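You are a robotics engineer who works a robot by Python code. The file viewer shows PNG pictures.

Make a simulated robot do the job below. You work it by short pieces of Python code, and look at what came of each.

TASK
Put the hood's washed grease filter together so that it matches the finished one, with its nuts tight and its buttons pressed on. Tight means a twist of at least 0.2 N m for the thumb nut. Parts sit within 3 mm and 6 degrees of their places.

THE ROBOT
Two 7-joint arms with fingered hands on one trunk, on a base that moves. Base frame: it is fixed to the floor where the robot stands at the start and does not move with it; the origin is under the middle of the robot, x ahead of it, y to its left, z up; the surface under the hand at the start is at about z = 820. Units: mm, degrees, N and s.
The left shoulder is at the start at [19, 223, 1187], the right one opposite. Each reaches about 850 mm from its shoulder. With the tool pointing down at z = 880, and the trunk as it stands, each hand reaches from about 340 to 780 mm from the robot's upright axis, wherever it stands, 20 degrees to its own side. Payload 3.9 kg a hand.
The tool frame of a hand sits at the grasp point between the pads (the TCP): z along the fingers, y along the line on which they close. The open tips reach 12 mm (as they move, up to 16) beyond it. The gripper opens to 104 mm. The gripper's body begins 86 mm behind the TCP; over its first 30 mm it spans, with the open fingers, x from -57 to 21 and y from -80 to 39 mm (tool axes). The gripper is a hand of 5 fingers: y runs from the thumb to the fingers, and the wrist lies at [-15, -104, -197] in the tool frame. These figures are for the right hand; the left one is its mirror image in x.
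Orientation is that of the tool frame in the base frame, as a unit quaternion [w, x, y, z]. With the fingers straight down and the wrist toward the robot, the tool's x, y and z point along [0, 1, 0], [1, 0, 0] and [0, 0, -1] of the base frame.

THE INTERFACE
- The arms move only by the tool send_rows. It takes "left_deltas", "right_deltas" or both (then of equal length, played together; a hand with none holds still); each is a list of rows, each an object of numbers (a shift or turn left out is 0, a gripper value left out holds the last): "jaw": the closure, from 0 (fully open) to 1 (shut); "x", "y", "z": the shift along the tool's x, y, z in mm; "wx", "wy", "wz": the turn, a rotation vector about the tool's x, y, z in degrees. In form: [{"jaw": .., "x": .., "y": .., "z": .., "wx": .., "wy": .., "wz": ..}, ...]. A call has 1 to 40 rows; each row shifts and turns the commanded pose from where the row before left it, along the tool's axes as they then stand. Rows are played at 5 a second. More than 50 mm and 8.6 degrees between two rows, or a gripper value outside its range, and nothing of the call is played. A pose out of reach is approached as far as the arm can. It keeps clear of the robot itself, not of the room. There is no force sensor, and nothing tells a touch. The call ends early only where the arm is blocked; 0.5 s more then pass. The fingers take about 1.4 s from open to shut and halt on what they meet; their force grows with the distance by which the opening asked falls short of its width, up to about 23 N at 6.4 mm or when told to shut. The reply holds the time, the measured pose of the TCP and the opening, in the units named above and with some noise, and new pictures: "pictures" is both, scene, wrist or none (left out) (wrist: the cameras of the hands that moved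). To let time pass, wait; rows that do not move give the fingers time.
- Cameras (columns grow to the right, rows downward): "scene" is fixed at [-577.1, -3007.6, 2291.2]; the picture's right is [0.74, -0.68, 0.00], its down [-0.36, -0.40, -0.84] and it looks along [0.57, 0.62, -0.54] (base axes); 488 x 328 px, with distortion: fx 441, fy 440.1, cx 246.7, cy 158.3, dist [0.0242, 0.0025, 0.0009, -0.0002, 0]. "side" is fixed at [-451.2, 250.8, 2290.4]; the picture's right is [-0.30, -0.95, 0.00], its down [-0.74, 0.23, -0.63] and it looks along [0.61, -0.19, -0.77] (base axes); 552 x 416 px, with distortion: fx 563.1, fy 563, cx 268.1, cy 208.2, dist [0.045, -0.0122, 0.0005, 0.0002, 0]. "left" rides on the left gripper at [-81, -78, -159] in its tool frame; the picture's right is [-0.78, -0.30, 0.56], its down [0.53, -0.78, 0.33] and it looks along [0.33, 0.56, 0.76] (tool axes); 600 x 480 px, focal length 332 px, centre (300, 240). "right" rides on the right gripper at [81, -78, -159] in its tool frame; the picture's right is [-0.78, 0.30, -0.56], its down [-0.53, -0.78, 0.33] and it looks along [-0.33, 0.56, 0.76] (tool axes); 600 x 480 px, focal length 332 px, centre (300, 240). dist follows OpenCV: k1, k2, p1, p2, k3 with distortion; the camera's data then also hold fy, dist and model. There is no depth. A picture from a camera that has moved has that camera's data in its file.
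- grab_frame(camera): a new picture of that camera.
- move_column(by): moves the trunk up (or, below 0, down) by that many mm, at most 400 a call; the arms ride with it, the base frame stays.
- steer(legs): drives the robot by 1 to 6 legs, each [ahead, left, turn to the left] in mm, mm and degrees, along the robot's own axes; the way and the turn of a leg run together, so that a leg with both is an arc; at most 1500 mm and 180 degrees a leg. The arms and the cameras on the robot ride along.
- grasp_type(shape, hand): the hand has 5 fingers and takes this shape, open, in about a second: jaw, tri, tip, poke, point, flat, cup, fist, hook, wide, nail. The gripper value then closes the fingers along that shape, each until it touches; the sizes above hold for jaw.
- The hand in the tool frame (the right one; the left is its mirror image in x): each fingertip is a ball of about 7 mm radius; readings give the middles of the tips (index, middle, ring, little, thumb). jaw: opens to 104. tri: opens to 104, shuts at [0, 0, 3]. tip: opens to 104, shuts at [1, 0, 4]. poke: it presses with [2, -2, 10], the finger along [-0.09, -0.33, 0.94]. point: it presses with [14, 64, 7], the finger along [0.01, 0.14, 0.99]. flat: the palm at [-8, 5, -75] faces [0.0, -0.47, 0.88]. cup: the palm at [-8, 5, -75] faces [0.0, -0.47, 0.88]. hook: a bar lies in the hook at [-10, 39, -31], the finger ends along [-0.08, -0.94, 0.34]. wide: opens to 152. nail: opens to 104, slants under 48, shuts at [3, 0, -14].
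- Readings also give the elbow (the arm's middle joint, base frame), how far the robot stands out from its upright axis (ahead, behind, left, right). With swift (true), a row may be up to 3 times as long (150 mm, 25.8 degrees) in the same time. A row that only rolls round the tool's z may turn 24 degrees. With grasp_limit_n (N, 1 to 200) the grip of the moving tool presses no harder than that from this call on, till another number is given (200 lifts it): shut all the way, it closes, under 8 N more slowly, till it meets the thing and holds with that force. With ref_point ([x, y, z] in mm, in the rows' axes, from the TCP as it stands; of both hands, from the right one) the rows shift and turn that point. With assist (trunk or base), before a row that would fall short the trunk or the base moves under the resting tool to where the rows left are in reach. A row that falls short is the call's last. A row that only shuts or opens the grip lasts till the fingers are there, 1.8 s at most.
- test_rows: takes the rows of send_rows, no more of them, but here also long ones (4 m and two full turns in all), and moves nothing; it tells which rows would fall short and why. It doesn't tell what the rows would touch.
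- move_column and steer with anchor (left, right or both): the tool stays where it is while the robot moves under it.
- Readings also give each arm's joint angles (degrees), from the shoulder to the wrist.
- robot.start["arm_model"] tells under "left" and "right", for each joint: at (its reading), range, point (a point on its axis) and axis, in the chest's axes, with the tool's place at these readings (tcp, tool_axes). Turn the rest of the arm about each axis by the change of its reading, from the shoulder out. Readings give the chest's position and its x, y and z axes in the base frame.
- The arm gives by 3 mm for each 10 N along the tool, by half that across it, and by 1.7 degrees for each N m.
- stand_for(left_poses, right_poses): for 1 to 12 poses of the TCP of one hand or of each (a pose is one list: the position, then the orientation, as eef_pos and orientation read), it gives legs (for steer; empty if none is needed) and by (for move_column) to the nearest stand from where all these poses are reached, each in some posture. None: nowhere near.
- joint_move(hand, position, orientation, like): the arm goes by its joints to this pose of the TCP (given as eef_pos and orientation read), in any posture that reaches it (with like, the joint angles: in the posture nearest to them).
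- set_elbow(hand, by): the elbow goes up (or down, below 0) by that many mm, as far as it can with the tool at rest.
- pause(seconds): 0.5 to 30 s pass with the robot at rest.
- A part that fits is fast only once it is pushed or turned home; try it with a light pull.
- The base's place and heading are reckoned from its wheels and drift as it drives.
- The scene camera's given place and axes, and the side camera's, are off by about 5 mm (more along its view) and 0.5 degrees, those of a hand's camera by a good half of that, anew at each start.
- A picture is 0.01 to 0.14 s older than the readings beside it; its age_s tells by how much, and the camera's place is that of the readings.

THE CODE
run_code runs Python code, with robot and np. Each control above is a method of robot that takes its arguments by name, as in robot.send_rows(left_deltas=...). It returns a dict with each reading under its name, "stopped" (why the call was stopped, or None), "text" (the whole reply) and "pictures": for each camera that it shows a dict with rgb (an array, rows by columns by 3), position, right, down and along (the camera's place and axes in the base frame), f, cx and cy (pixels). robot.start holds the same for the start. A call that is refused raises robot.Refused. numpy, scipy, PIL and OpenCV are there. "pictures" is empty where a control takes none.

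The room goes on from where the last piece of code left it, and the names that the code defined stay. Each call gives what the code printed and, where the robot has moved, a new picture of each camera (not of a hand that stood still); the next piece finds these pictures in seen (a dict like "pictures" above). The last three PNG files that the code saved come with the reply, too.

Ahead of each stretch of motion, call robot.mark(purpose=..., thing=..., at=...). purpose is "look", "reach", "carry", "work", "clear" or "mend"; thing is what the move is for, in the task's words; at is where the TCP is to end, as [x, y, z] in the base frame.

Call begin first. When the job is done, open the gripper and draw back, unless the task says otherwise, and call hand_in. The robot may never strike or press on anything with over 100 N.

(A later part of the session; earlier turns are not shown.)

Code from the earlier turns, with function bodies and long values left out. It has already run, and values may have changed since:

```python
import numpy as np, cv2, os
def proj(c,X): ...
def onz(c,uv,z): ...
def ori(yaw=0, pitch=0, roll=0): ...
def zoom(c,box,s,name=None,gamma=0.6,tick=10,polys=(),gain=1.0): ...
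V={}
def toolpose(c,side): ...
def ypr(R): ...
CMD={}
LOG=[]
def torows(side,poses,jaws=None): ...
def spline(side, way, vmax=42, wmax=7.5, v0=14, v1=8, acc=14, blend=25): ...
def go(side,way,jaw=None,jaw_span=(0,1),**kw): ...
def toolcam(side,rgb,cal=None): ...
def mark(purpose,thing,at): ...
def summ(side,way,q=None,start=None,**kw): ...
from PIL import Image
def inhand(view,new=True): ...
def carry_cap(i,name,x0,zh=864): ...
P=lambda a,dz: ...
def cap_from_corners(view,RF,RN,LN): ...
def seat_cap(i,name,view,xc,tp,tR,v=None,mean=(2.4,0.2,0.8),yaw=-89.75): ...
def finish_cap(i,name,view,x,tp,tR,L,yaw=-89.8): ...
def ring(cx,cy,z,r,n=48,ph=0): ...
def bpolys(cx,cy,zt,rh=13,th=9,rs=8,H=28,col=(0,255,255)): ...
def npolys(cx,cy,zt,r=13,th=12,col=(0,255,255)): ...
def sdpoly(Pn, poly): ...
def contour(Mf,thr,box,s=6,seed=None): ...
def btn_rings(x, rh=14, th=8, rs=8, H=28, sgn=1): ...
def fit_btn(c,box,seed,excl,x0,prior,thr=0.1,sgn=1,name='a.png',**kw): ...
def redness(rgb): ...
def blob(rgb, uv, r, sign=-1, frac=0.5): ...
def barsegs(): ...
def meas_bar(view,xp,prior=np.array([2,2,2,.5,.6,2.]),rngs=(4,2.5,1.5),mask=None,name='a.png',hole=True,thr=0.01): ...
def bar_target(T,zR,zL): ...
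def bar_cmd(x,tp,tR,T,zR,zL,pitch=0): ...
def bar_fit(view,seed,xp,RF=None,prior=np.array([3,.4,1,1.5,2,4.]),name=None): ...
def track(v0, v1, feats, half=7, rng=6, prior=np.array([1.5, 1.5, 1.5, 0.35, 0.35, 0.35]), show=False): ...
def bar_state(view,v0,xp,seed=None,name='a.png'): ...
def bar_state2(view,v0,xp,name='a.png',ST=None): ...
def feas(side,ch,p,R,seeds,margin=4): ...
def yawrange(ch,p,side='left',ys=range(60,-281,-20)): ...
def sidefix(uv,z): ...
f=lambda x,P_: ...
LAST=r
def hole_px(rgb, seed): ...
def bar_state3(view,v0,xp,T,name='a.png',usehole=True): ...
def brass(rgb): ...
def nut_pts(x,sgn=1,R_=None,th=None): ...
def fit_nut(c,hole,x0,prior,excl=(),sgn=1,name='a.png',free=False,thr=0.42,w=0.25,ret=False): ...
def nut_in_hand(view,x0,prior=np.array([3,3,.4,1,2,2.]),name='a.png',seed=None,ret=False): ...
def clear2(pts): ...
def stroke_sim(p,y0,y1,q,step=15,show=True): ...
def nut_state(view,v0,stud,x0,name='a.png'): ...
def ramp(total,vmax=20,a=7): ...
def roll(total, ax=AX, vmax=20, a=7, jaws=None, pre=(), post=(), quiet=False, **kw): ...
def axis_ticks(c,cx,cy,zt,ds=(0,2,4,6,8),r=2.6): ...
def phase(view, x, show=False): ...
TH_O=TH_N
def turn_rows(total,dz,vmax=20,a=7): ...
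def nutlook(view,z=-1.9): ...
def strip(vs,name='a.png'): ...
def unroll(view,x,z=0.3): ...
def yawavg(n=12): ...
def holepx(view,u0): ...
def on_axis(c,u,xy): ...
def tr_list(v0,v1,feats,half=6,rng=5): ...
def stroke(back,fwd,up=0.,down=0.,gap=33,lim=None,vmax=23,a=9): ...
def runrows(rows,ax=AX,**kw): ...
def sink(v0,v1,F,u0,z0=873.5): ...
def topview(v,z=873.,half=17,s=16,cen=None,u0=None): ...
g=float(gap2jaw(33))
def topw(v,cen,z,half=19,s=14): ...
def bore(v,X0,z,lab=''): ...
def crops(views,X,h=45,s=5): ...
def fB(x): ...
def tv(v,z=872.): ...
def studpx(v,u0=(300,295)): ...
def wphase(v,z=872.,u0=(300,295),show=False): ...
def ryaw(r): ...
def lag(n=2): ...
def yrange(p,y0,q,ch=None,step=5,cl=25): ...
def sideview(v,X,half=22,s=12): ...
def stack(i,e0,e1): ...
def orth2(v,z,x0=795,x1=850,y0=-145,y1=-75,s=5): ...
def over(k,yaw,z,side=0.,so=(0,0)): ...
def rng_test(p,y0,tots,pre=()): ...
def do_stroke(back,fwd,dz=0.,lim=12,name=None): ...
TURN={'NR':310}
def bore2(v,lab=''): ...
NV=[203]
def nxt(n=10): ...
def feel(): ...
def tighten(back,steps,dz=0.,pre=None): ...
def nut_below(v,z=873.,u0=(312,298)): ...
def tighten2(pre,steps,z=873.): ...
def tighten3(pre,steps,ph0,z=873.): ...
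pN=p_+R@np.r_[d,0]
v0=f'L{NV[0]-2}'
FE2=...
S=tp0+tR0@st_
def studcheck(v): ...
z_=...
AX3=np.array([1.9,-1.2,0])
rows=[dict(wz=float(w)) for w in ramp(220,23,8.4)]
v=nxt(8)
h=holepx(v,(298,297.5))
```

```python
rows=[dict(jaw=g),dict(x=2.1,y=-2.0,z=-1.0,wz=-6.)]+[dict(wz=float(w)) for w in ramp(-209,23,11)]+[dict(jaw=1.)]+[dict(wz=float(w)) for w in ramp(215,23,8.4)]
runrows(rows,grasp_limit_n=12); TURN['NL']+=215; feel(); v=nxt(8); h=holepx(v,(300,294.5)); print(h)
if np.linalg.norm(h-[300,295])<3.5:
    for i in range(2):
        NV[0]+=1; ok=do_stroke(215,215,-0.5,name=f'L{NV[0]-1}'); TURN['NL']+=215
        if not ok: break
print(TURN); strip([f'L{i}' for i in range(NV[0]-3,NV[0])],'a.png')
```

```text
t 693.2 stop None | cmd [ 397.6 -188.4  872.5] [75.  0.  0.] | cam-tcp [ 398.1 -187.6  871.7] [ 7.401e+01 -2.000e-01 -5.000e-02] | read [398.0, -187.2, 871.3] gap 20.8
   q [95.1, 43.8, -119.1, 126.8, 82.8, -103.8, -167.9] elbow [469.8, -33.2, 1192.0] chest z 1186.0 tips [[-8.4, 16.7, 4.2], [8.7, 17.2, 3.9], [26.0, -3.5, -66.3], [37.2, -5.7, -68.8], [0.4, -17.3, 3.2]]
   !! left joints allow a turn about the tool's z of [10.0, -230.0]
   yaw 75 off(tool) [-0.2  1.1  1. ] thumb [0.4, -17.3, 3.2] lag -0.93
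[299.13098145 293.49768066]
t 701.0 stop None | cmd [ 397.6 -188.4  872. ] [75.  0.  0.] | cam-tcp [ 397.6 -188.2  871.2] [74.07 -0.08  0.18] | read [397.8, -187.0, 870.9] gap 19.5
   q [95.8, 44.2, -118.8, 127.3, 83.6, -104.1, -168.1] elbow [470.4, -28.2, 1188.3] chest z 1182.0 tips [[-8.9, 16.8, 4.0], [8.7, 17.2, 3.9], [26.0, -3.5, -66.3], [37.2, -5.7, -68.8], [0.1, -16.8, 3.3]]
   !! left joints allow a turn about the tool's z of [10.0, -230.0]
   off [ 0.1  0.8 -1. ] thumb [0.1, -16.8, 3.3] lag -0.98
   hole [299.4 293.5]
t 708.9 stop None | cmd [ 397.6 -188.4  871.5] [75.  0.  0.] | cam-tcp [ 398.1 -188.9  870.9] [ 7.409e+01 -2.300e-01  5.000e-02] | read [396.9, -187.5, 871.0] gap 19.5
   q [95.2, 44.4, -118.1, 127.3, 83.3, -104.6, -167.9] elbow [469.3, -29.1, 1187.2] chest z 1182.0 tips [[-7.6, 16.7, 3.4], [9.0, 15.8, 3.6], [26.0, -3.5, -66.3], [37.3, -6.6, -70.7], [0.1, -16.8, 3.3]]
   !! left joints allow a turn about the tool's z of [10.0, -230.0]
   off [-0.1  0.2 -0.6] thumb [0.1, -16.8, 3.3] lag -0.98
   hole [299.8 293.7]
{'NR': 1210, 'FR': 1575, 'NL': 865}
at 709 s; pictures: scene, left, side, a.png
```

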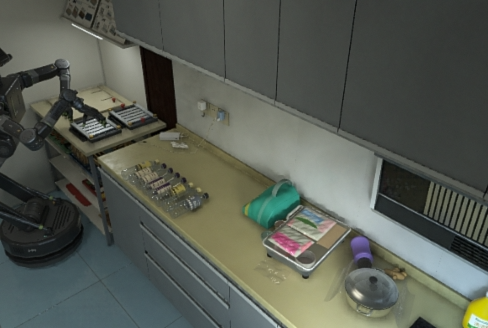

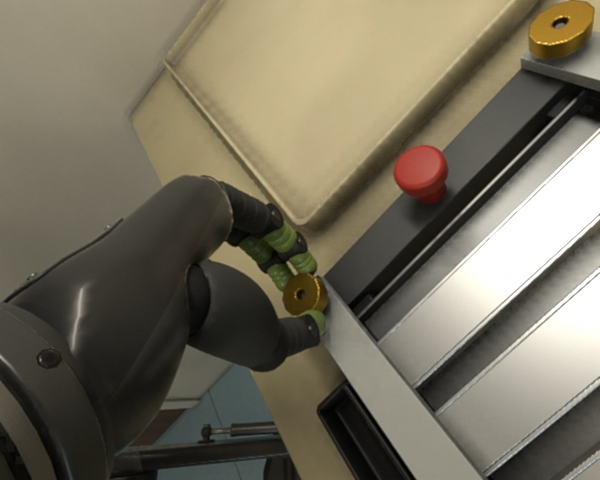

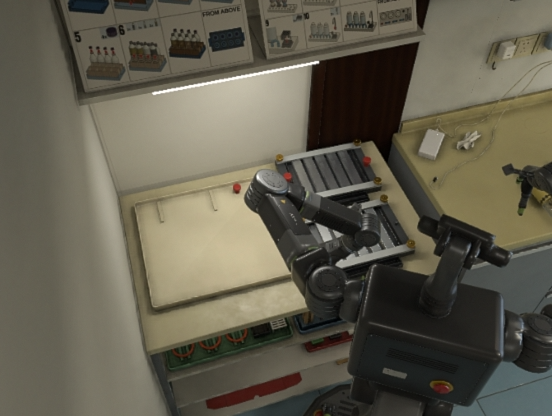

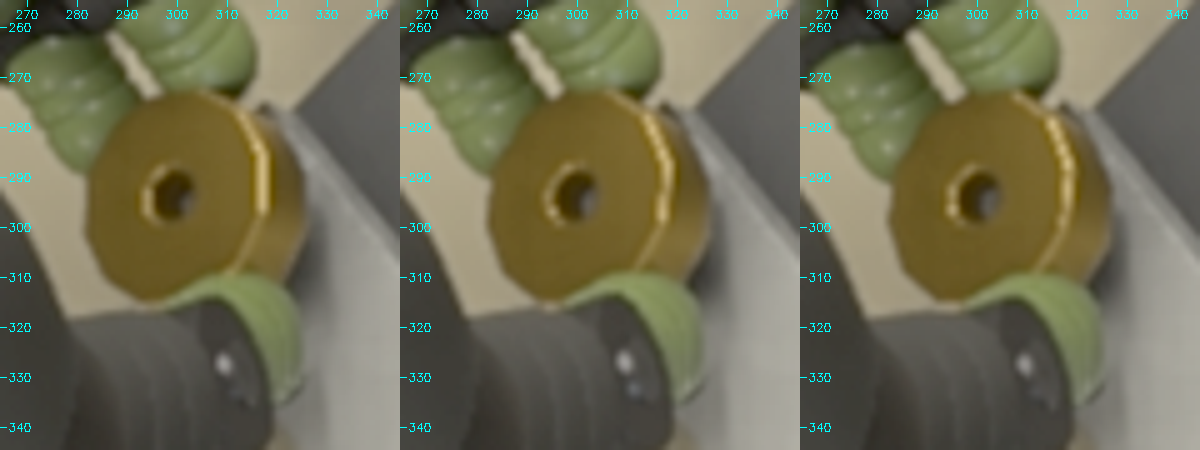

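```python
for i in range(2):
    NV[0]+=1; ok=do_stroke(215,215,-0.55,name=f'L{NV[0]-1}'); TURN['NL']+=215
    if not ok: break
print(TURN)
a=[bore2(v,l) for v,l in (('L154','885'),('L157','1140'),('L159','1425'))]
b=[bore2(f'L{i}','') for i in range(NV[0]-3,NV[0])]
Image.fromarray(np.vstack([np.hstack(a),np.hstack(b)])).save('a.png')
```

```text
t 716.8 stop None | cmd [ 397.6 -188.4  871. ] [75.  0.  0.] | cam-tcp [ 398.1 -189.6  870.4] [74.54  0.17  0.1 ] | read [396.3, -187.0, 870.2] gap 21.6
   q [95.7, 44.0, -119.3, 127.1, 83.4, -103.4, -167.6] elbow [470.8, -30.1, 1188.2] chest z 1183.4 tips [[-7.6, 16.7, 3.4], [10.3, 16.4, 2.7], [26.0, -3.5, -66.3], [36.4, -6.3, -69.3], [0.4, -17.3, 2.4]]
   !! left joints allow a turn about the tool's z of [10.0, -230.0]
   off [-0.4  0.1 -0.6] thumb [0.4, -17.3, 2.4] lag -0.4
   hole [299.4 293.2]
t 725.0 stop None | cmd [ 397.6 -188.4  870.4] [75.  0.  0.] | cam-tcp [ 397.5 -189.   868.9] [ 7.423e+01 -2.500e-01  6.000e-02] | read [396.8, -188.5, 868.9] gap 21.1
   q [95.1, 44.0, -118.5, 127.1, 83.3, -104.3, -167.7] elbow [469.8, -28.7, 1183.9] chest z 1181.8 tips [[-7.9, 18.8, 3.7], [8.3, 17.7, 3.9], [25.7, -5.5, -65.6], [36.4, -6.3, -69.3], [-0.3, -16.2, 2.2]]
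   !! left joints allow a turn about the tool's z of [10.0, -230.0]
   off [-0.5 -0.4 -1.5] thumb [-0.3, -16.2, 2.2] lag -0.74
   hole [299.  291.5]
{'NR': 1210, 'FR': 1575, 'NL': 1295}
hole px [299.73 294.33] nut [ 3.14  1.26 -2.51 14.98 -0.06  0.08 13.1  10.  ] bottom [ 3.16  1.28 12.49] rms 0.64 n 100
hole px [298.81 294.69] nut [ 3.54  1.08 -2.49 12.63 -0.03  0.03 13.1  10.  ] bottom [ 3.55  1.09 12.51] rms 0.69 n 100
hole px [298.69 295.01] nut [ 3.65  0.84 -2.49 17.26 -0.02  0.04 13.1  10.  ] bottom [ 3.66  0.85 12.51] rms 0.77 n 98
hole px [299.83 293.71] nut [ 2.88  1.55 -2.5  16.49 -0.02  0.03 13.1  10.  ] bottom [ 2.89  1.56 12.5 ] rms 0.74 n 103
hole px [299.42 293.17] nut [ 3.040e+00  1.880e+00 -2.500e+00  1.498e+01 -1.000e-02  5.000e-02
  1.310e+01  1.000e+01] bottom [ 3.06  1.89 12.5 ] rms 1.01 n 113
hole px [299.03 291.54] nut [ 2.840e+00  3.040e+00 -2.510e+00  1.537e+01 -1.000e-02  6.000e-02
  1.310e+01  1.000e+01] bottom [ 2.85  3.05 12.49] rms 0.94 n 114
at 725 s; pictures: scene, side, a.png
```

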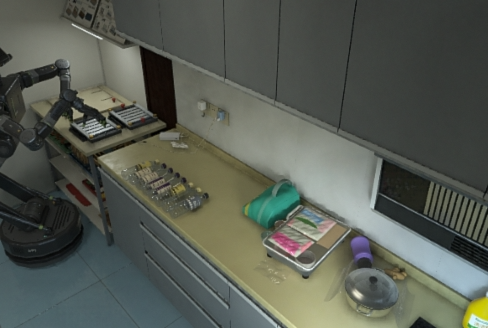

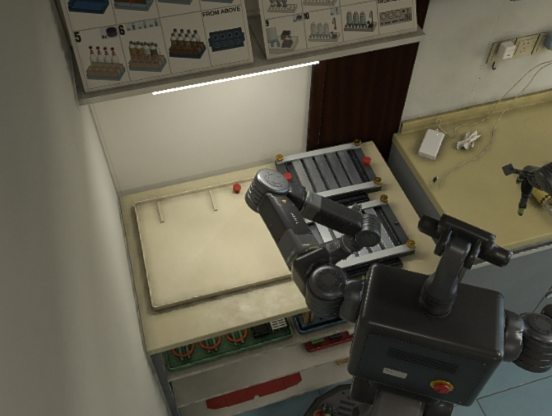

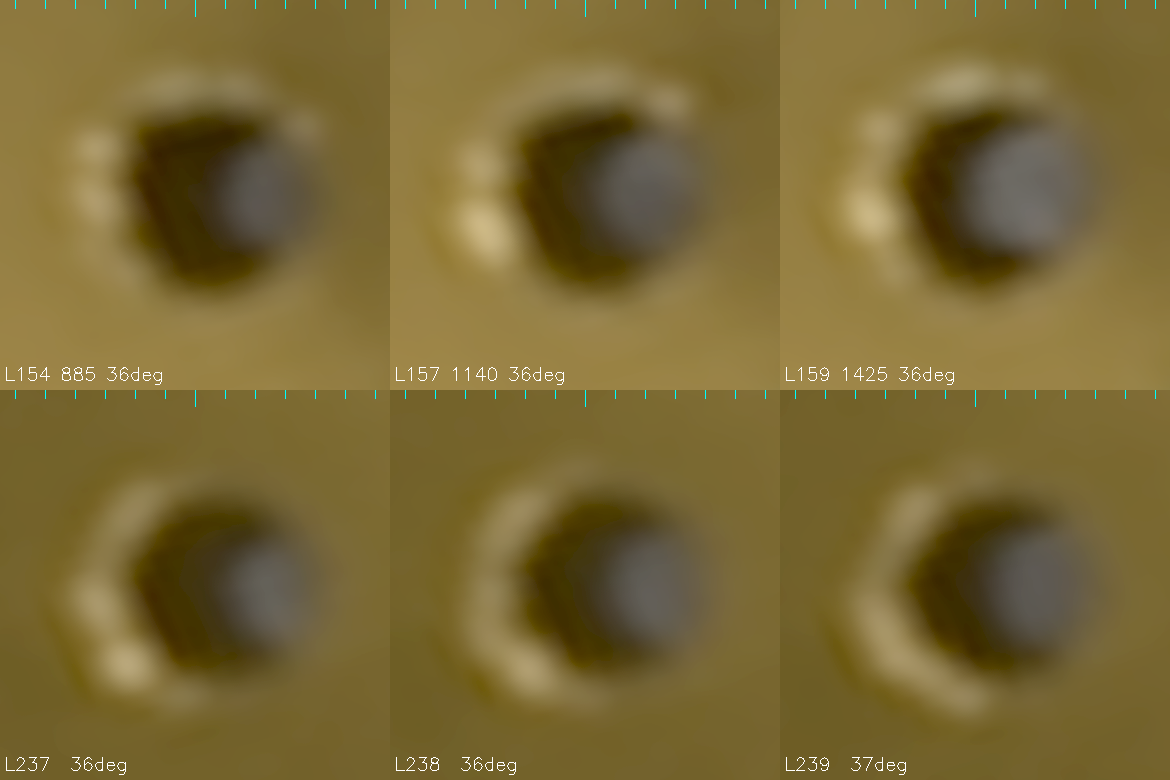

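```python
AXT=np.array([0.,-0.4,0])
ph0=float(wphase(f'L{NV[0]-1}',873.5)[0]); print(ph0)
pre=[dict(jaw=g),dict(x=0.2,y=1.7,z=-0.4,wz=-6.)]+[dict(wz=float(w)) for w in ramp(-209,23,11)]
runrows(pre+[dict(jaw=1.)]+[dict(wz=float(w)) for w in ramp(155,23,8.4)],ax=AXT,grasp_limit_n=200); feel(); v=nxt(); ph0=float(wphase(v,873.)[0]); print(ph0,studpx(v))
TURN['NL']+=155+tighten3([],(45,15),ph0)
```

```text
1.7000000476837158
t 731.9 stop None | cmd [ 397.5 -186.8  870.8] [135.   0.   0.] | cam-tcp [ 400.4 -188.1  869.1] [1.3422e+02 1.8000e-01 3.0000e-02] | read [397.5, -187.6, 869.3] gap 17.8
   q [94.5, 51.9, -113.7, 112.3, 109.8, -95.0, -135.1] elbow [463.7, 14.5, 1177.8] chest z 1177.8 tips [[-8.3, 17.6, 3.4], [10.1, 14.2, 4.1], [26.3, -5.5, -65.7], [36.4, -6.3, -69.3], [0.8, -16.6, 3.1]]
   !! left joints allow a turn about the tool's z of [70.0, -170.0]
   yaw 135 off(tool) [-0.3 -1.8  1.6] thumb [0.8, -16.6, 3.1] lag -0.81
0.30000001192092896 [302.21875 294.4375 ]
t 733.3 stop None | cmd [ 397.7 -186.7  870.8] [90.  0.  0.] | cam-tcp [ 398.2 -188.   869.3] [8.95e+01 5.00e-02 2.10e-01] | read [397.0, -187.4, 869.3] gap 17.4
   q [96.5, 45.3, -117.2, 123.0, 92.3, -102.8, -159.2] elbow [470.4, -23.6, 1184.3] chest z 1175.0 tips [[-8.2, 15.7, 3.1], [10.1, 14.2, 4.1], [26.3, -5.5, -65.7], [36.4, -6.3, -69.3], [0.8, -16.6, 3.1]]
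   !! left joints allow a turn about the tool's z of [20.0, -210.0]
   yaw 90 off(tool) [ 0.1 -1.   1.5] thumb [0.8, -16.6, 3.1] lag -0.48
    L241 phase 14.4 0.16 behind by -0.9 hole [302.1 295.2]
t 734.2 stop None | cmd [ 397.8 -186.7  870.8] [75.  0.  0.] | cam-tcp [ 398.1 -187.7  869.4] [7.463e+01 4.000e-02 1.000e-02] | read [396.9, -187.3, 869.1] gap 17.4
   q [97.1, 44.5, -119.0, 127.9, 84.5, -104.0, -167.7] elbow [470.7, -26.2, 1185.7] chest z 1175.0 tips [[-8.2, 15.7, 3.1], [10.1, 14.2, 4.1], [26.3, -5.5, -65.7], [36.4, -6.3, -69.3], [0.8, -16.6, 3.1]]
   !! left joints allow a turn about the tool's z of [10.0, -220.0]
   yaw 75 off(tool) [ 0.1 -0.9  1.6] thumb [0.8, -16.6, 3.1] lag -0.44
    L242 phase 28.8 0.2 behind by -0.6 hole [302.1 295.2]
['L241', 'L242'] 60
at 734 s; pictures: scene, left, side, a.png
```

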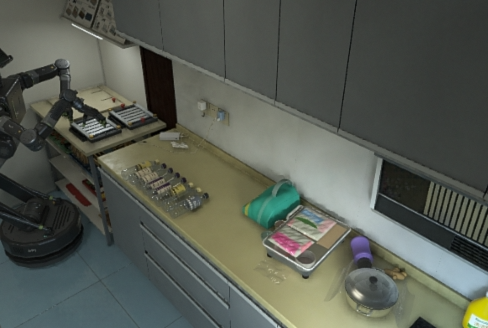

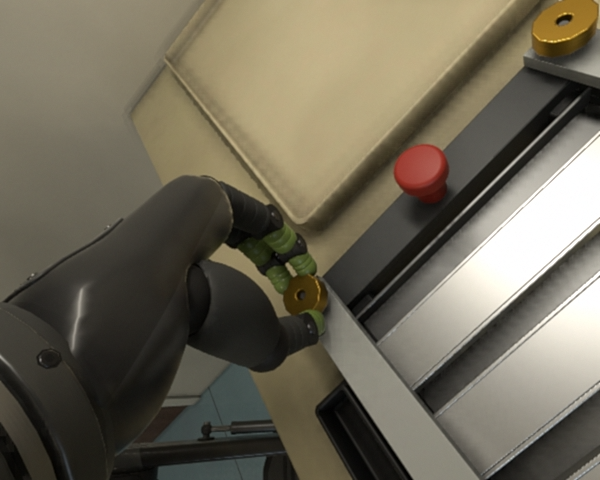

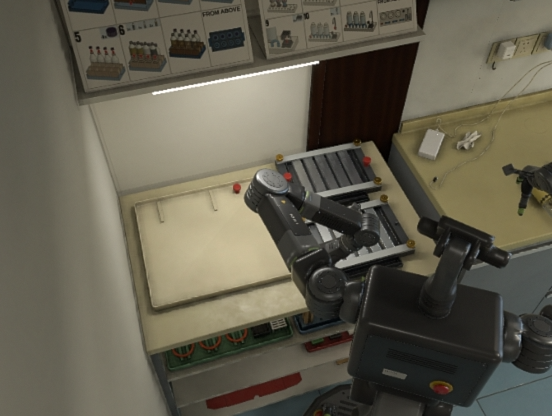

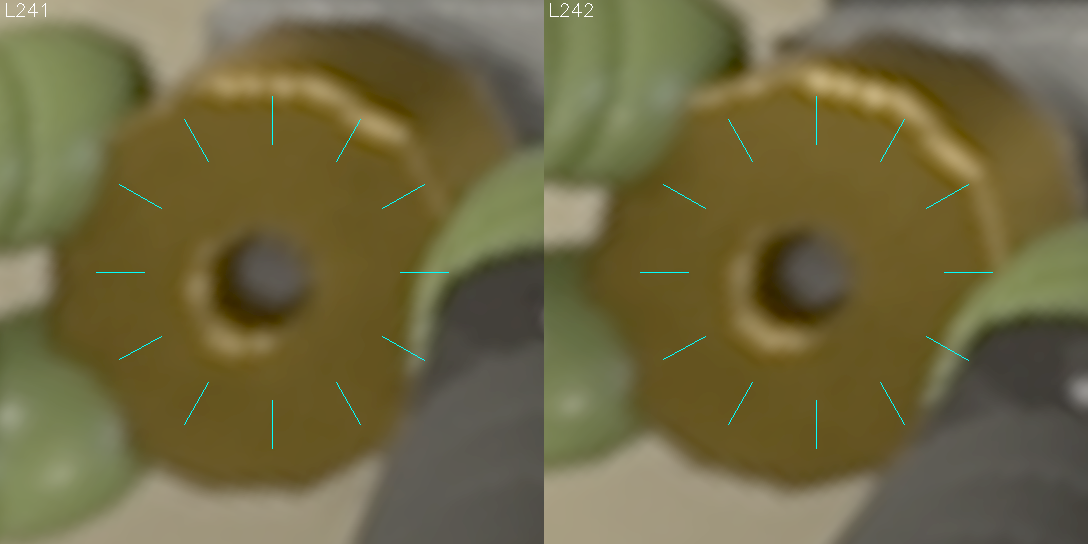

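```python
TURN['NL']+=tighten3([dict(jaw=g),dict(wz=-8.,z=-0.4)]+[dict(wz=float(w)) for w in ramp(-142,23,11)],(45,45,15,15,15,15),28.8)
```

```text
t 739.4 stop None | cmd [ 397.3 -187.1  871.2] [-180.    0.    0.] | cam-tcp [ 399.9 -185.9  870.5] [ 1.7994e+02  1.2000e-01 -1.1000e-01] | read [398.3, -186.6, 870.8] gap 17.5
   q [92.4, 64.2, -110.4, 110.4, 119.7, -80.4, -108.8] elbow [437.2, 76.2, 1168.1] chest z 1176.1 tips [[-8.4, 16.7, 3.9], [10.2, 15.6, 2.9], [24.4, -6.1, -64.1], [35.7, -6.9, -70.0], [-3.1, -17.3, 3.0]]
   !! left joints allow a turn about the tool's z of [110.0, -120.0]
   yaw -180 off(tool) [-0.8 -1.8  0.6] thumb [-3.1, -17.3, 3.0] lag -0.11
    L243 phase 25.0 0.19 behind by 11.2 hole [303.1 294.9]
['L243'] 45
at 739 s; pictures: scene, left, side, a.png
```

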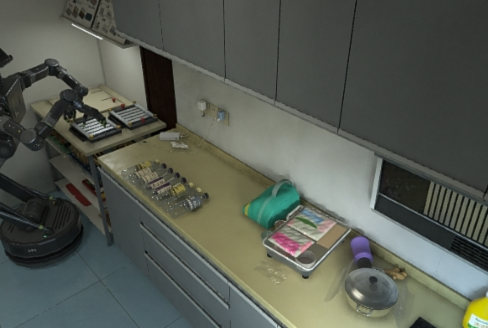

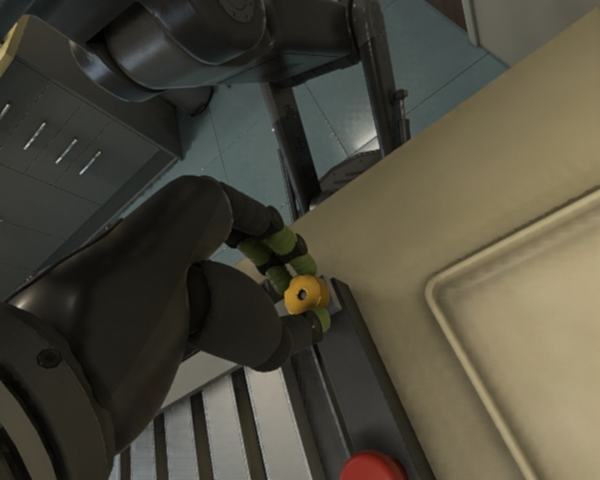

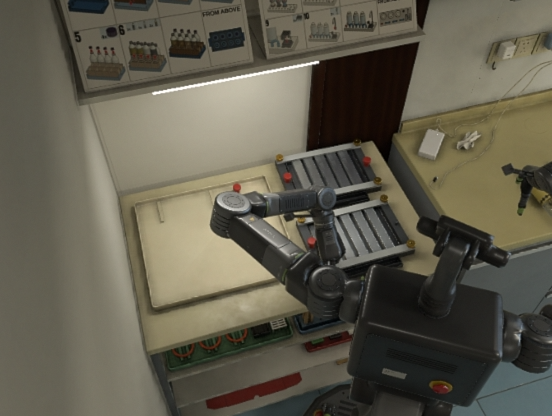

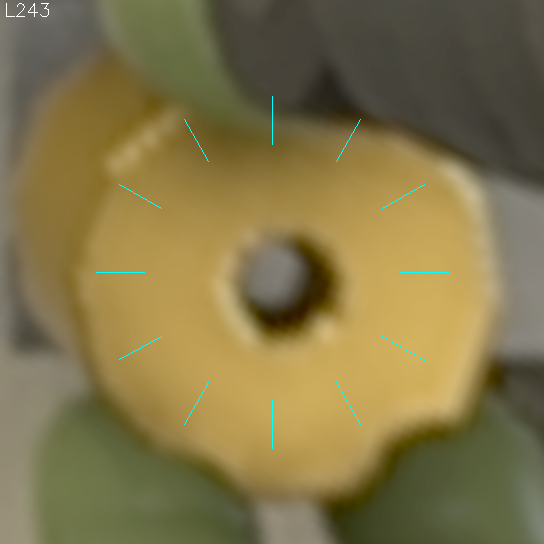

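```python
def to_stall(ph0,nmax=6,z=873.,step=15):
    vs=[]; still=0
    for i in range(nmax):
        runrows([dict(wz=step/2),dict(wz=step/2)],ax=AXT,grasp_limit_n=200); dt,tx,lg=feel(); vs.append(nxt()); ph,q_=wphase(vs[-1],z,u0=(301,296))
        mv=(ph0-ph+7)%30-7; ph0=ph; print('   ',vs[-1],'phase',ph,q_,'nut moved',round(float(mv),1),'hole',studpx(vs[-1]).round(1))
        still=still+1 if mv<5.5 else 0
        if still>=2 or tx<-6 or abs(dt[2])>3 or np.hypot(*dt[:2])>3.8: break
    Image.fromarray(np.hstack([tv(v,z) for v in vs[-3:]])).save('a.png'); return ph0
ph=to_stall(25.)
```

```text
t 740.3 stop None | cmd [ 397.4 -187.   871.2] [165.   0.   0.] | cam-tcp [ 400.  -187.4  871.1] [ 1.6506e+02 -6.0000e-02  6.0000e-02] | read [398.2, -186.6, 870.7] gap 17.4
   q [92.0, 59.5, -110.8, 109.4, 117.1, -86.1, -118.0] elbow [448.4, 51.9, 1170.6] chest z 1179.9 tips [[-7.8, 15.9, 4.2], [8.5, 16.4, 3.5], [24.6, -5.6, -66.0], [37.4, -5.2, -70.3], [-1.5, -17.0, 3.3]]
   !! left joints allow a turn about the tool's z of [100.0, -130.0]
   yaw 165 off(tool) [-0.4 -1.7  0.3] thumb [-1.5, -17.0, 3.3] lag -0.03
    L244 phase 8.6 0.2 nut moved 16.4 hole [303.1 294.9]
t 741.2 stop None | cmd [ 397.4 -186.9  871.2] [150.   0.   0.] | cam-tcp [ 399.3 -185.8  871.2] [1.5002e+02 1.0000e-02 1.1000e-01] | read [398.0, -186.2, 870.6] gap 18.3
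   q [94.6, 55.8, -113.0, 110.6, 114.7, -90.8, -126.5] elbow [457.6, 31.1, 1175.9] chest z 1175.5 tips [[-7.8, 15.9, 4.2], [8.5, 16.4, 3.5], [25.2, -4.1, -65.1], [37.4, -5.2, -70.3], [0.3, -16.8, 1.4]]
   !! left joints allow a turn about the tool's z of [80.0, -150.0]
   yaw 150 off(tool) [-1.4 -0.6  0.3] thumb [0.3, -16.8, 1.4] lag 0.06
    L245 phase 24.9 0.24 nut moved 13.7 hole [302.5 295.8]
t 742.0 stop None | cmd [ 397.5 -186.8  871.2] [135.   0.   0.] | cam-tcp [ 399.7 -186.4  870.6] [ 1.3529e+02 -5.0000e-02 -8.0000e-02] | read [398.0, -186.1, 870.5] gap 18.7
   q [94.3, 52.4, -112.9, 112.2, 110.1, -95.4, -134.2] elbow [460.6, 13.2, 1175.0] chest z 1175.6 tips [[-7.8, 15.9, 4.2], [9.1, 14.6, 2.5], [25.2, -4.1, -65.1], [37.4, -5.2, -70.3], [0.3, -16.8, 1.4]]
   !! left joints allow a turn about the tool's z of [70.0, -160.0]
   yaw 135 off(tool) [-1.4 -0.6  0.7] thumb [0.3, -16.8, 1.4] lag 0.29
    L246 phase 9.9 0.3 nut moved 15.0 hole [302.2 295.9]
t 742.8 stop None | cmd [ 397.5 -186.7  871.2] [120.   0.   0.] | cam-tcp [ 399.3 -188.7  870.6] [ 1.1992e+02 -2.0000e-02  1.4000e-01] | read [398.6, -186.7, 869.0] gap 18.8
   q [93.3, 49.3, -113.5, 114.3, 104.1, -98.6, -142.9] elbow [463.7, -2.1, 1178.6] chest z 1181.2 tips [[-7.8, 15.9, 4.2], [9.1, 14.6, 2.5], [25.2, -4.1, -65.1], [37.4, -5.2, -70.3], [0.5, -17.7, 2.3]]
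   !! left joints allow a turn about the tool's z of [50.0, -180.0]
   yaw 120 off(tool) [-0.7 -1.5  1.4] thumb [0.5, -17.7, 2.3] lag -0.09
    L247 phase 22.8 0.12 nut moved 17.1 hole [302.6 296.1]
t 743.5 stop None | cmd [ 397.6 -186.7  871.2] [105.   0.   0.] | cam-tcp [ 398.7 -187.2  871.4] [105.37   0.39  -0.31] | read [398.1, -186.8, 869.0] gap 18.6
   q [93.5, 47.4, -114.2, 118.3, 97.7, -101.3, -150.2] elbow [468.9, -10.7, 1178.7] chest z 1181.1 tips [[-9.2, 14.6, 3.8], [9.1, 14.6, 2.5], [25.2, -4.1, -65.1], [37.4, -5.2, -70.3], [-0.5, -17.8, 2.4]]
   !! left joints allow a turn about the tool's z of [40.0, -200.0]
   yaw 105 off(tool) [-0.7 -0.5  1. ] thumb [-0.5, -17.8, 2.4] lag 0.33
    L248 phase 10.6 0.35 nut moved 12.2 hole [303.4 296. ]
t 744.2 stop None | cmd [ 397.7 -186.7  871.2] [90.  0.  0.] | cam-tcp [ 397.7 -189.   871.1] [ 9.016e+01  2.300e-01 -6.000e-02] | read [397.4, -186.4, 869.8] gap 18.1
   q [93.8, 45.8, -115.4, 122.5, 90.9, -103.5, -158.8] elbow [468.0, -22.1, 1182.5] chest z 1181.1 tips [[-10.0, 15.3, 4.2], [9.1, 14.6, 2.5], [25.2, -4.1, -65.1], [37.4, -5.2, -70.3], [-0.9, -18.3, 1.4]]
   !! left joints allow a turn about the tool's z of [20.0, -210.0]
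   yaw 90 off(tool) [ 0.2 -1.   0.7] thumb [-0.9, -18.3, 1.4] lag 0.08
    L249 phase 27.5 0.28 nut moved 13.1 hole [303.4 295.9]
at 744 s; pictures: scene, left, side, a.png
```

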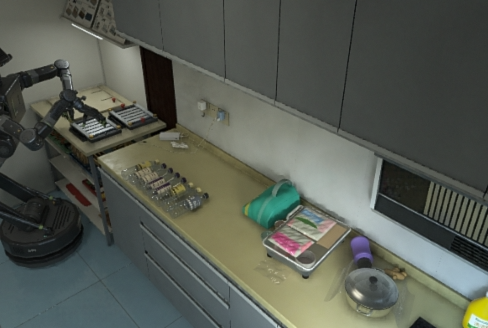

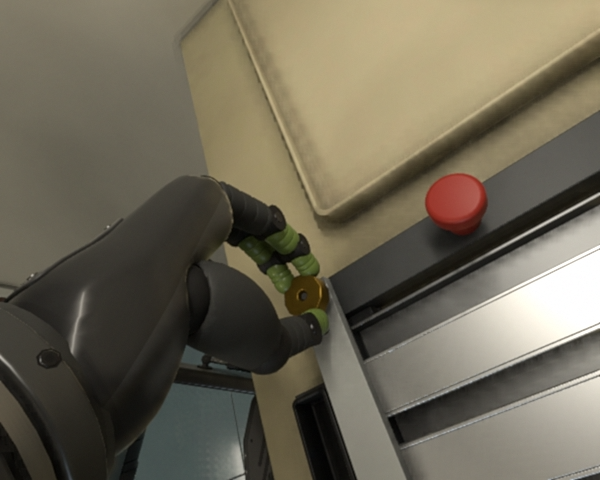

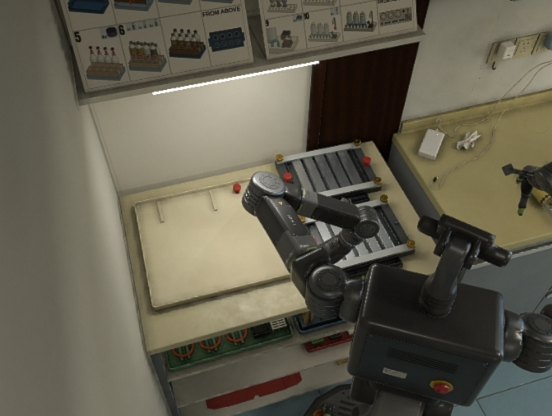

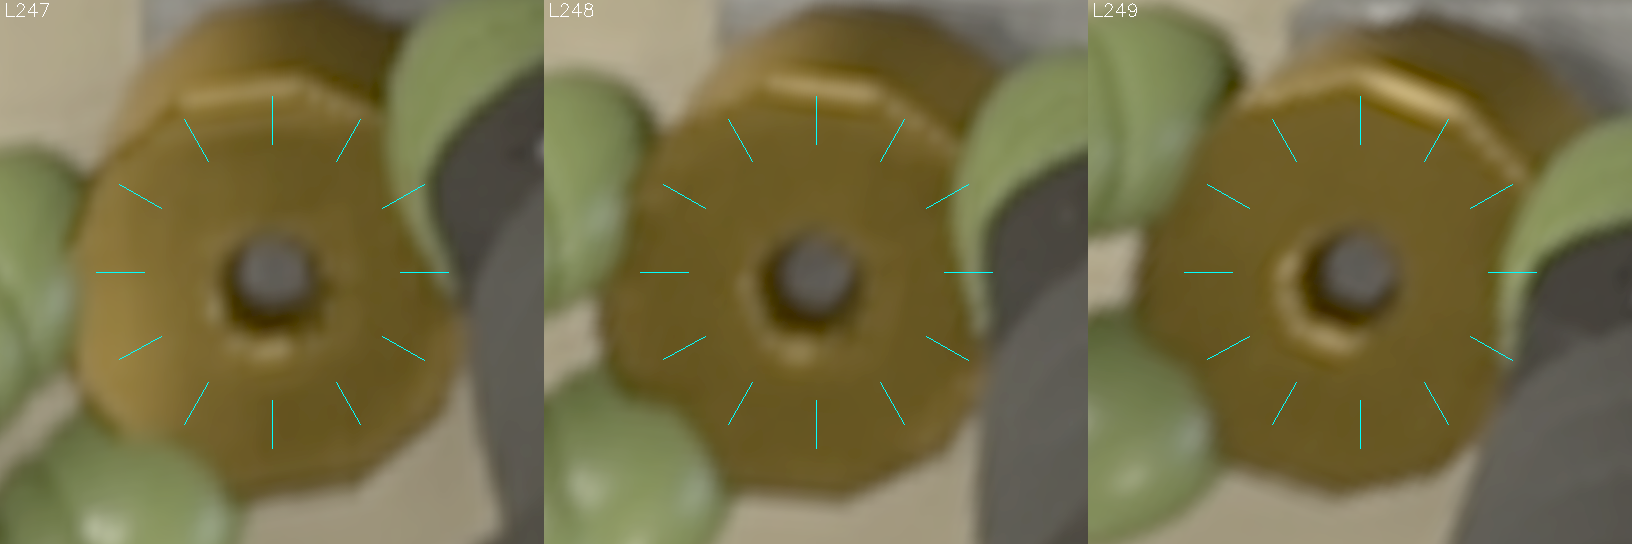

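```python
ph=to_stall(ph,nmax=1)
runrows([dict(jaw=g)]+[dict(wz=float(w)) for w in ramp(-105,23,11)]+[dict(jaw=1.)],ax=AXT,grasp_limit_n=200); feel()
ph=to_stall(ph,nmax=6)
```

```text
t 745.1 stop None | cmd [ 397.8 -186.7  871.2] [75.  0.  0.] | cam-tcp [ 400.4 -187.5  870.4] [75.17  0.18 -0.32] | read [399.2, -186.7, 870.7] gap 18.0
   q [96.0, 44.8, -118.6, 127.3, 83.6, -103.9, -167.5] elbow [467.4, -23.9, 1186.2] chest z 1180.3 tips [[-10.0, 13.2, 2.8], [8.8, 15.6, 2.6], [25.2, -4.1, -65.1], [37.4, -5.2, -70.3], [-2.6, -16.4, 2.8]]
   !! left joints allow a turn about the tool's z of [10.0, -230.0]
   yaw 75 off(tool) [-2.   0.1  0.6] thumb [-2.6, -16.4, 2.8] lag 0.18
    L250 phase 25.8 0.12 nut moved 1.7 hole [300.4 298.4]
t 749.4 stop None | cmd [ 397.3 -187.1  871.2] [-180.    0.    0.] | cam-tcp [ 402.2 -184.9  870.1] [ 1.7987e+02  4.6000e-01 -1.5000e-01] | read [398.8, -184.9, 868.8] gap 21.5
   q [89.0, 64.1, -108.4, 109.7, 118.0, -80.2, -109.0] elbow [430.6, 77.5, 1173.8] chest z 1185.7 tips [[-8.6, 16.4, 2.9], [9.6, 18.0, 2.9], [24.6, -6.7, -61.8], [35.5, -7.7, -67.4], [-0.5, -16.9, 3.1]]
   !! left joints allow a turn about the tool's z of [120.0, -120.0]
   yaw -180 off(tool) [-2.2 -3.2  1.8] thumb [-0.5, -16.9, 3.1] lag -0.14
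t 750.3 stop None | cmd [ 397.4 -187.   871.2] [165.   0.   0.] | cam-tcp [ 400.4 -186.5  870.6] [ 1.651e+02  1.900e-01 -1.600e-01] | read [399.2, -185.6, 869.1] gap 20.1
   q [88.6, 59.8, -107.8, 109.1, 115.5, -86.7, -117.4] elbow [443.8, 56.5, 1168.1] chest z 1186.4 tips [[-8.6, 16.4, 2.9], [8.6, 15.9, 2.2], [25.0, -4.1, -65.0], [36.4, -5.2, -69.8], [-4.3, -15.7, 2.4]]
   !! left joints allow a turn about the tool's z of [100.0, -140.0]
   yaw 165 off(tool) [-1.5 -2.1  1.3] thumb [-4.3, -15.7, 2.4] lag 0.08
    L251 phase 27.9 0.14 nut moved -2.1 hole [301.4 295.9]
t 751.4 stop None | cmd [ 397.4 -186.9  871.2] [150.   0.   0.] | cam-tcp [ 400.4 -187.7  871.1] [1.5039e+02 3.1000e-01 1.1000e-01] | read [398.4, -187.6, 869.3] gap 19.3
   q [89.3, 55.9, -109.0, 109.6, 112.2, -91.3, -126.0] elbow [451.9, 34.8, 1171.3] chest z 1187.1 tips [[-8.4, 17.4, 2.6], [10.5, 14.4, 3.0], [25.0, -4.1, -65.0], [36.4, -5.2, -69.8], [-5.3, -15.7, 1.9]]
   !! left joints allow a turn about the tool's z of [80.0, -150.0]
   yaw 150 off(tool) [-0.3 -2.1  1. ] thumb [-5.3, -15.7, 1.9] lag 0.40
    L252 phase 28.9 0.2 nut moved -1.0 hole [303.5 294.2]
at 751 s; pictures: scene, left, side, a.png
```

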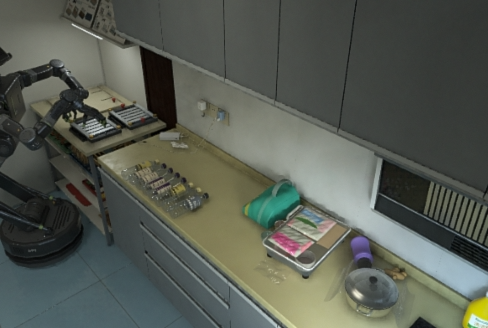

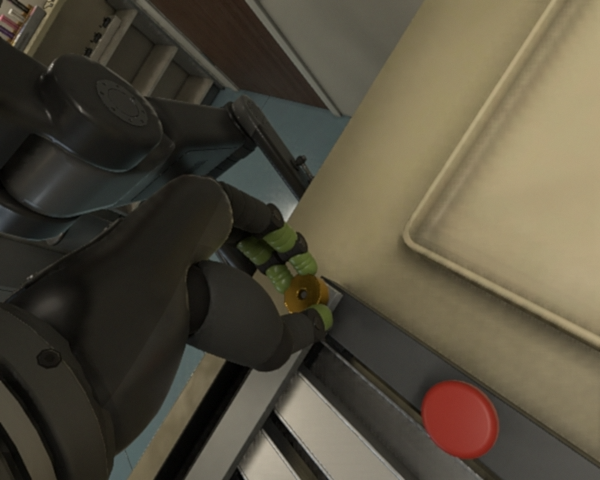

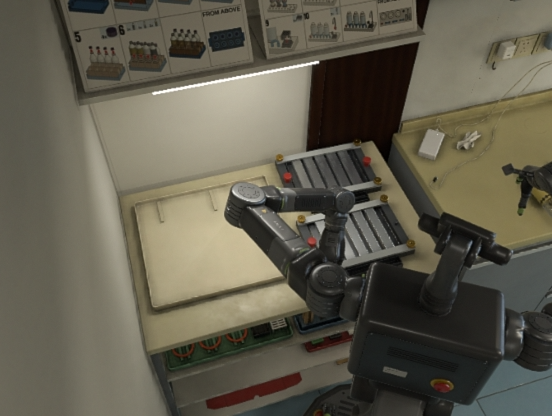

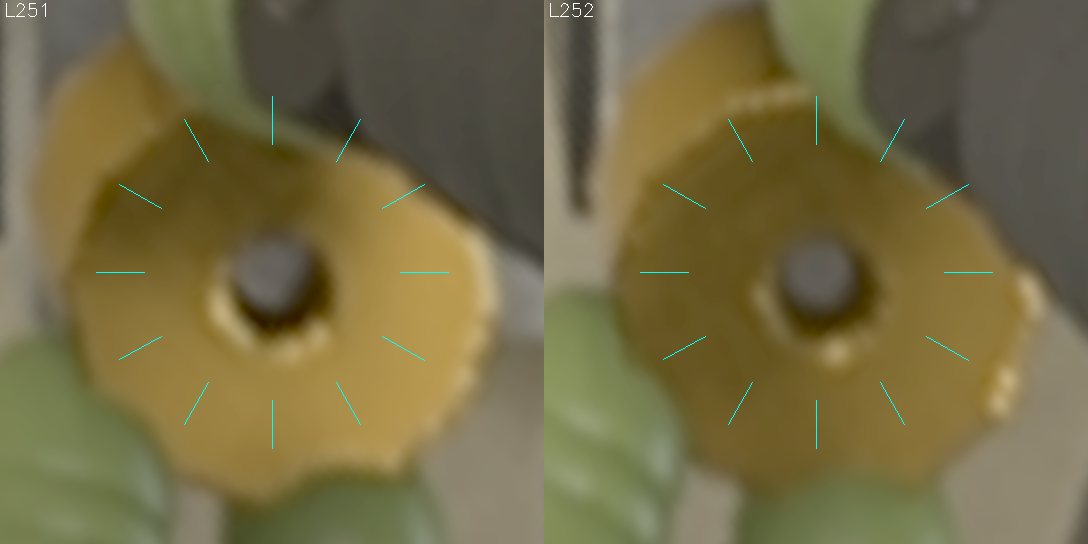

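```python
mark('clear','thumb nut on the near left stud',CMD['left'][0]+[0,0,17])
runrows([dict(jaw=g)],ax=AXT); feel()
p0=CMD['left'][0]
way=[(p0+[0,0,18],ori(-203)),((420,-165,905),ori(-160)),((580,-100,912),ori(-75)),((765,-40,905),ori(-10)),((796,-26.5,890),ori(0)),((797.5,-26.5,874),ori(0))]
summ('left',way,wmax=8.4,blend=30)
ps=spline('left',way,wmax=8.4,blend=30); print(robot.test_rows(left_deltas=torows('left',ps,None))['text'][:100])
```

```text
t 752.9 stop None | cmd [ 397.4 -186.9  871.2] [150.   0.   0.] | cam-tcp [ 399.5 -186.   871.9] [1.498e+02 9.000e-02 1.100e-01] | read [397.8, -185.3, 870.1] gap 33.1
   q [89.4, 55.8, -109.0, 109.6, 112.2, -91.8, -126.4] elbow [451.1, 35.9, 1172.3] chest z 1186.1 tips [[-8.8, 22.9, 4.3], [9.4, 23.0, 4.3], [24.7, -7.0, -55.4], [35.8, -7.9, -63.0], [0.4, -24.8, 2.5]]
   !! left joints allow a turn about the tool's z of [80.0, -150.0]
   yaw 150 off(tool) [-1.7 -0.5  0.2] thumb [0.4, -24.8, 2.5] lag -0.30
rows 28 max y 190.0 end [ 427.   93. 1171.] clear wall,table,chest [120. 156. 177.] jm 23.0 err 0.0 [  89.   67. -110.   61.   76.  -38.   40.]
every row is in reach
left fingertips at the last pose, as now bent (base frame): [[822.0, -36.0, 87
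at 753 s; pictures: scene, left, side
```

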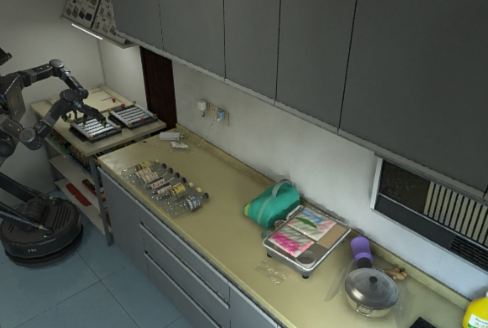

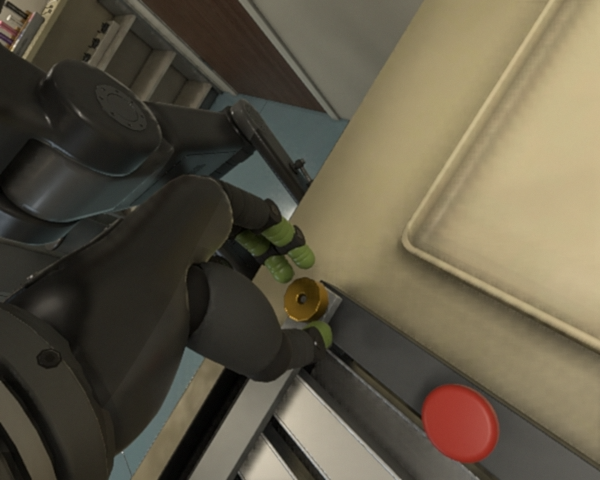

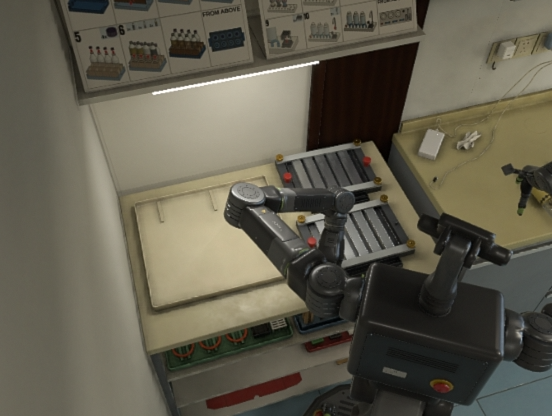

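```python
mark('reach','second button',(797.5,-26.5,853.5))
go('left',way,wmax=8.4,blend=30); v=nxt(8)
tc=toolcam('left',V[v]['rgb']); zt=(LOG[-1][2][2]+LAST['left_eef_pos'][2]+2*874.7)/4; print(zt)
x,b=fit_btn(tc,(285,265,365,335),(315,295),[TH_O],np.array([2.5,1.5,zt-856.2,0,0]),np.array([4,4,.3,.3,.3]),thr=0.2)
```

```text
t 759.2 stop None | cmd [797.5 -26.5 874. ] [0. 0. 0.] | cam-tcp [798.  -27.2 875.2] [-0.44 -0.03  0.08] | read [797.1, -25.8, 875.2] gap 33.1
   q [88.9, 67.5, -109.2, 61.2, 75.5, -38.5, 39.9] elbow [424.3, 94.2, 1172.1] chest z 1186.3 tips [[-8.8, 22.9, 4.3], [9.4, 23.0, 4.3], [24.7, -7.0, -55.4], [35.9, -7.5, -61.6], [0.4, -24.8, 2.5]]
   !! left joints allow a turn about the tool's z of [10.0, -80.0]
874.9396578608792
button [ 3.14e+00  3.79e+00  1.86e+01  7.00e-02 -1.00e-02] bottom [ 3.13  3.76 46.6 ] rms 0.35 mean -0.25
at 759 s; pictures: scene, left, side, a.png
```

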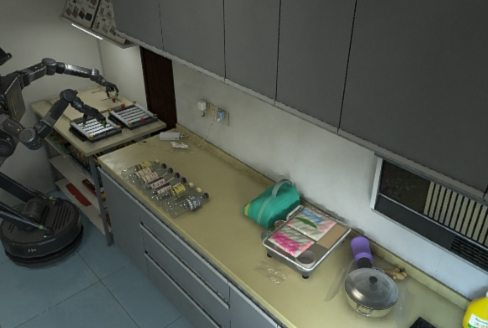

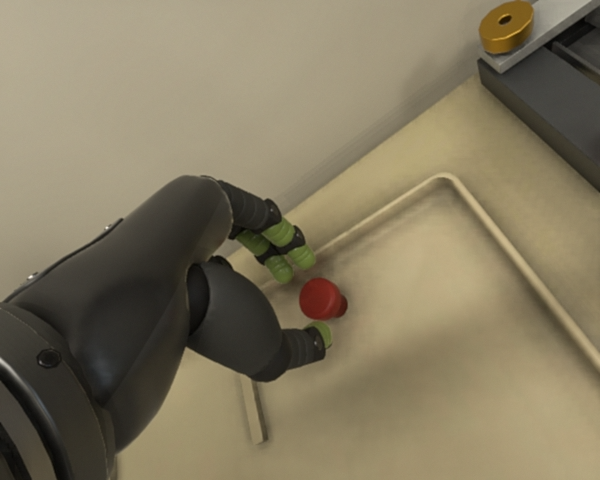

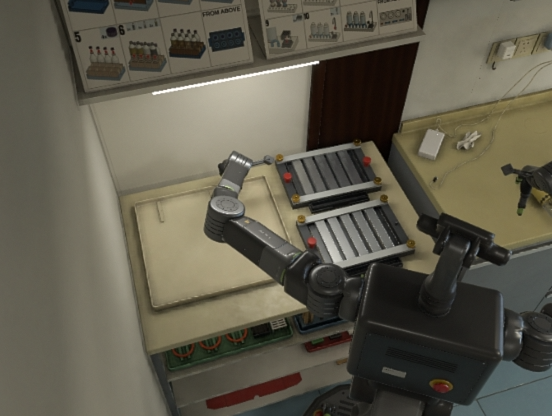

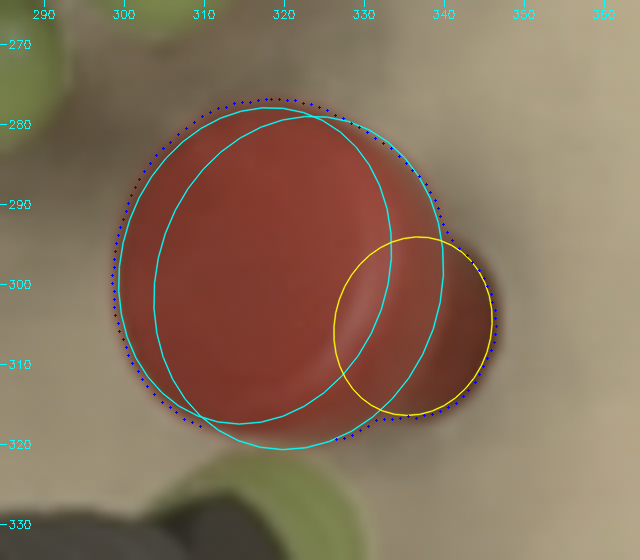

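```python
v=nxt(); print(v)
Image.fromarray(V[v]['rgb']).resize((1200,960),Image.BICUBIC).save('a.png')
s=robot.grab_frame(camera='side')['pictures']['side']
Image.fromarray(s['rgb']).resize((1104,832),Image.BICUBIC).save('b.png')
for l in LOG[-14:]: print(l[1]['t'], l[4][0].round(1), ypr(l[4][1]).round(0), l[1]['left_finger_gap'])
```

```text
L254
734.2 [ 397.8 -186.7  870.8] [75.  0.  0.] 17.4
739.4 [ 397.3 -187.1  871.2] [-180.    0.    0.] 17.5
740.3 [ 397.4 -187.   871.2] [165.   0.   0.] 17.4
741.2 [ 397.4 -186.9  871.2] [150.   0.   0.] 18.3
742.0 [ 397.5 -186.8  871.2] [135.   0.   0.] 18.7
742.8 [ 397.5 -186.7  871.2] [120.   0.   0.] 18.8
743.5 [ 397.6 -186.7  871.2] [105.   0.   0.] 18.6
744.2 [ 397.7 -186.7  871.2] [90.  0.  0.] 18.1
745.1 [ 397.8 -186.7  871.2] [75.  0.  0.] 18.0
749.4 [ 397.3 -187.1  871.2] [-180.    0.    0.] 21.5
750.3 [ 397.4 -187.   871.2] [165.   0.   0.] 20.1
751.4 [ 397.4 -186.9  871.2] [150.   0.   0.] 19.3
752.9 [ 397.4 -186.9  871.2] [150.   0.   0.] 33.1
759.2 [797.5 -26.5 874. ] [0. 0. 0.] 33.1
at 759 s; pictures: a.png, b.png
```

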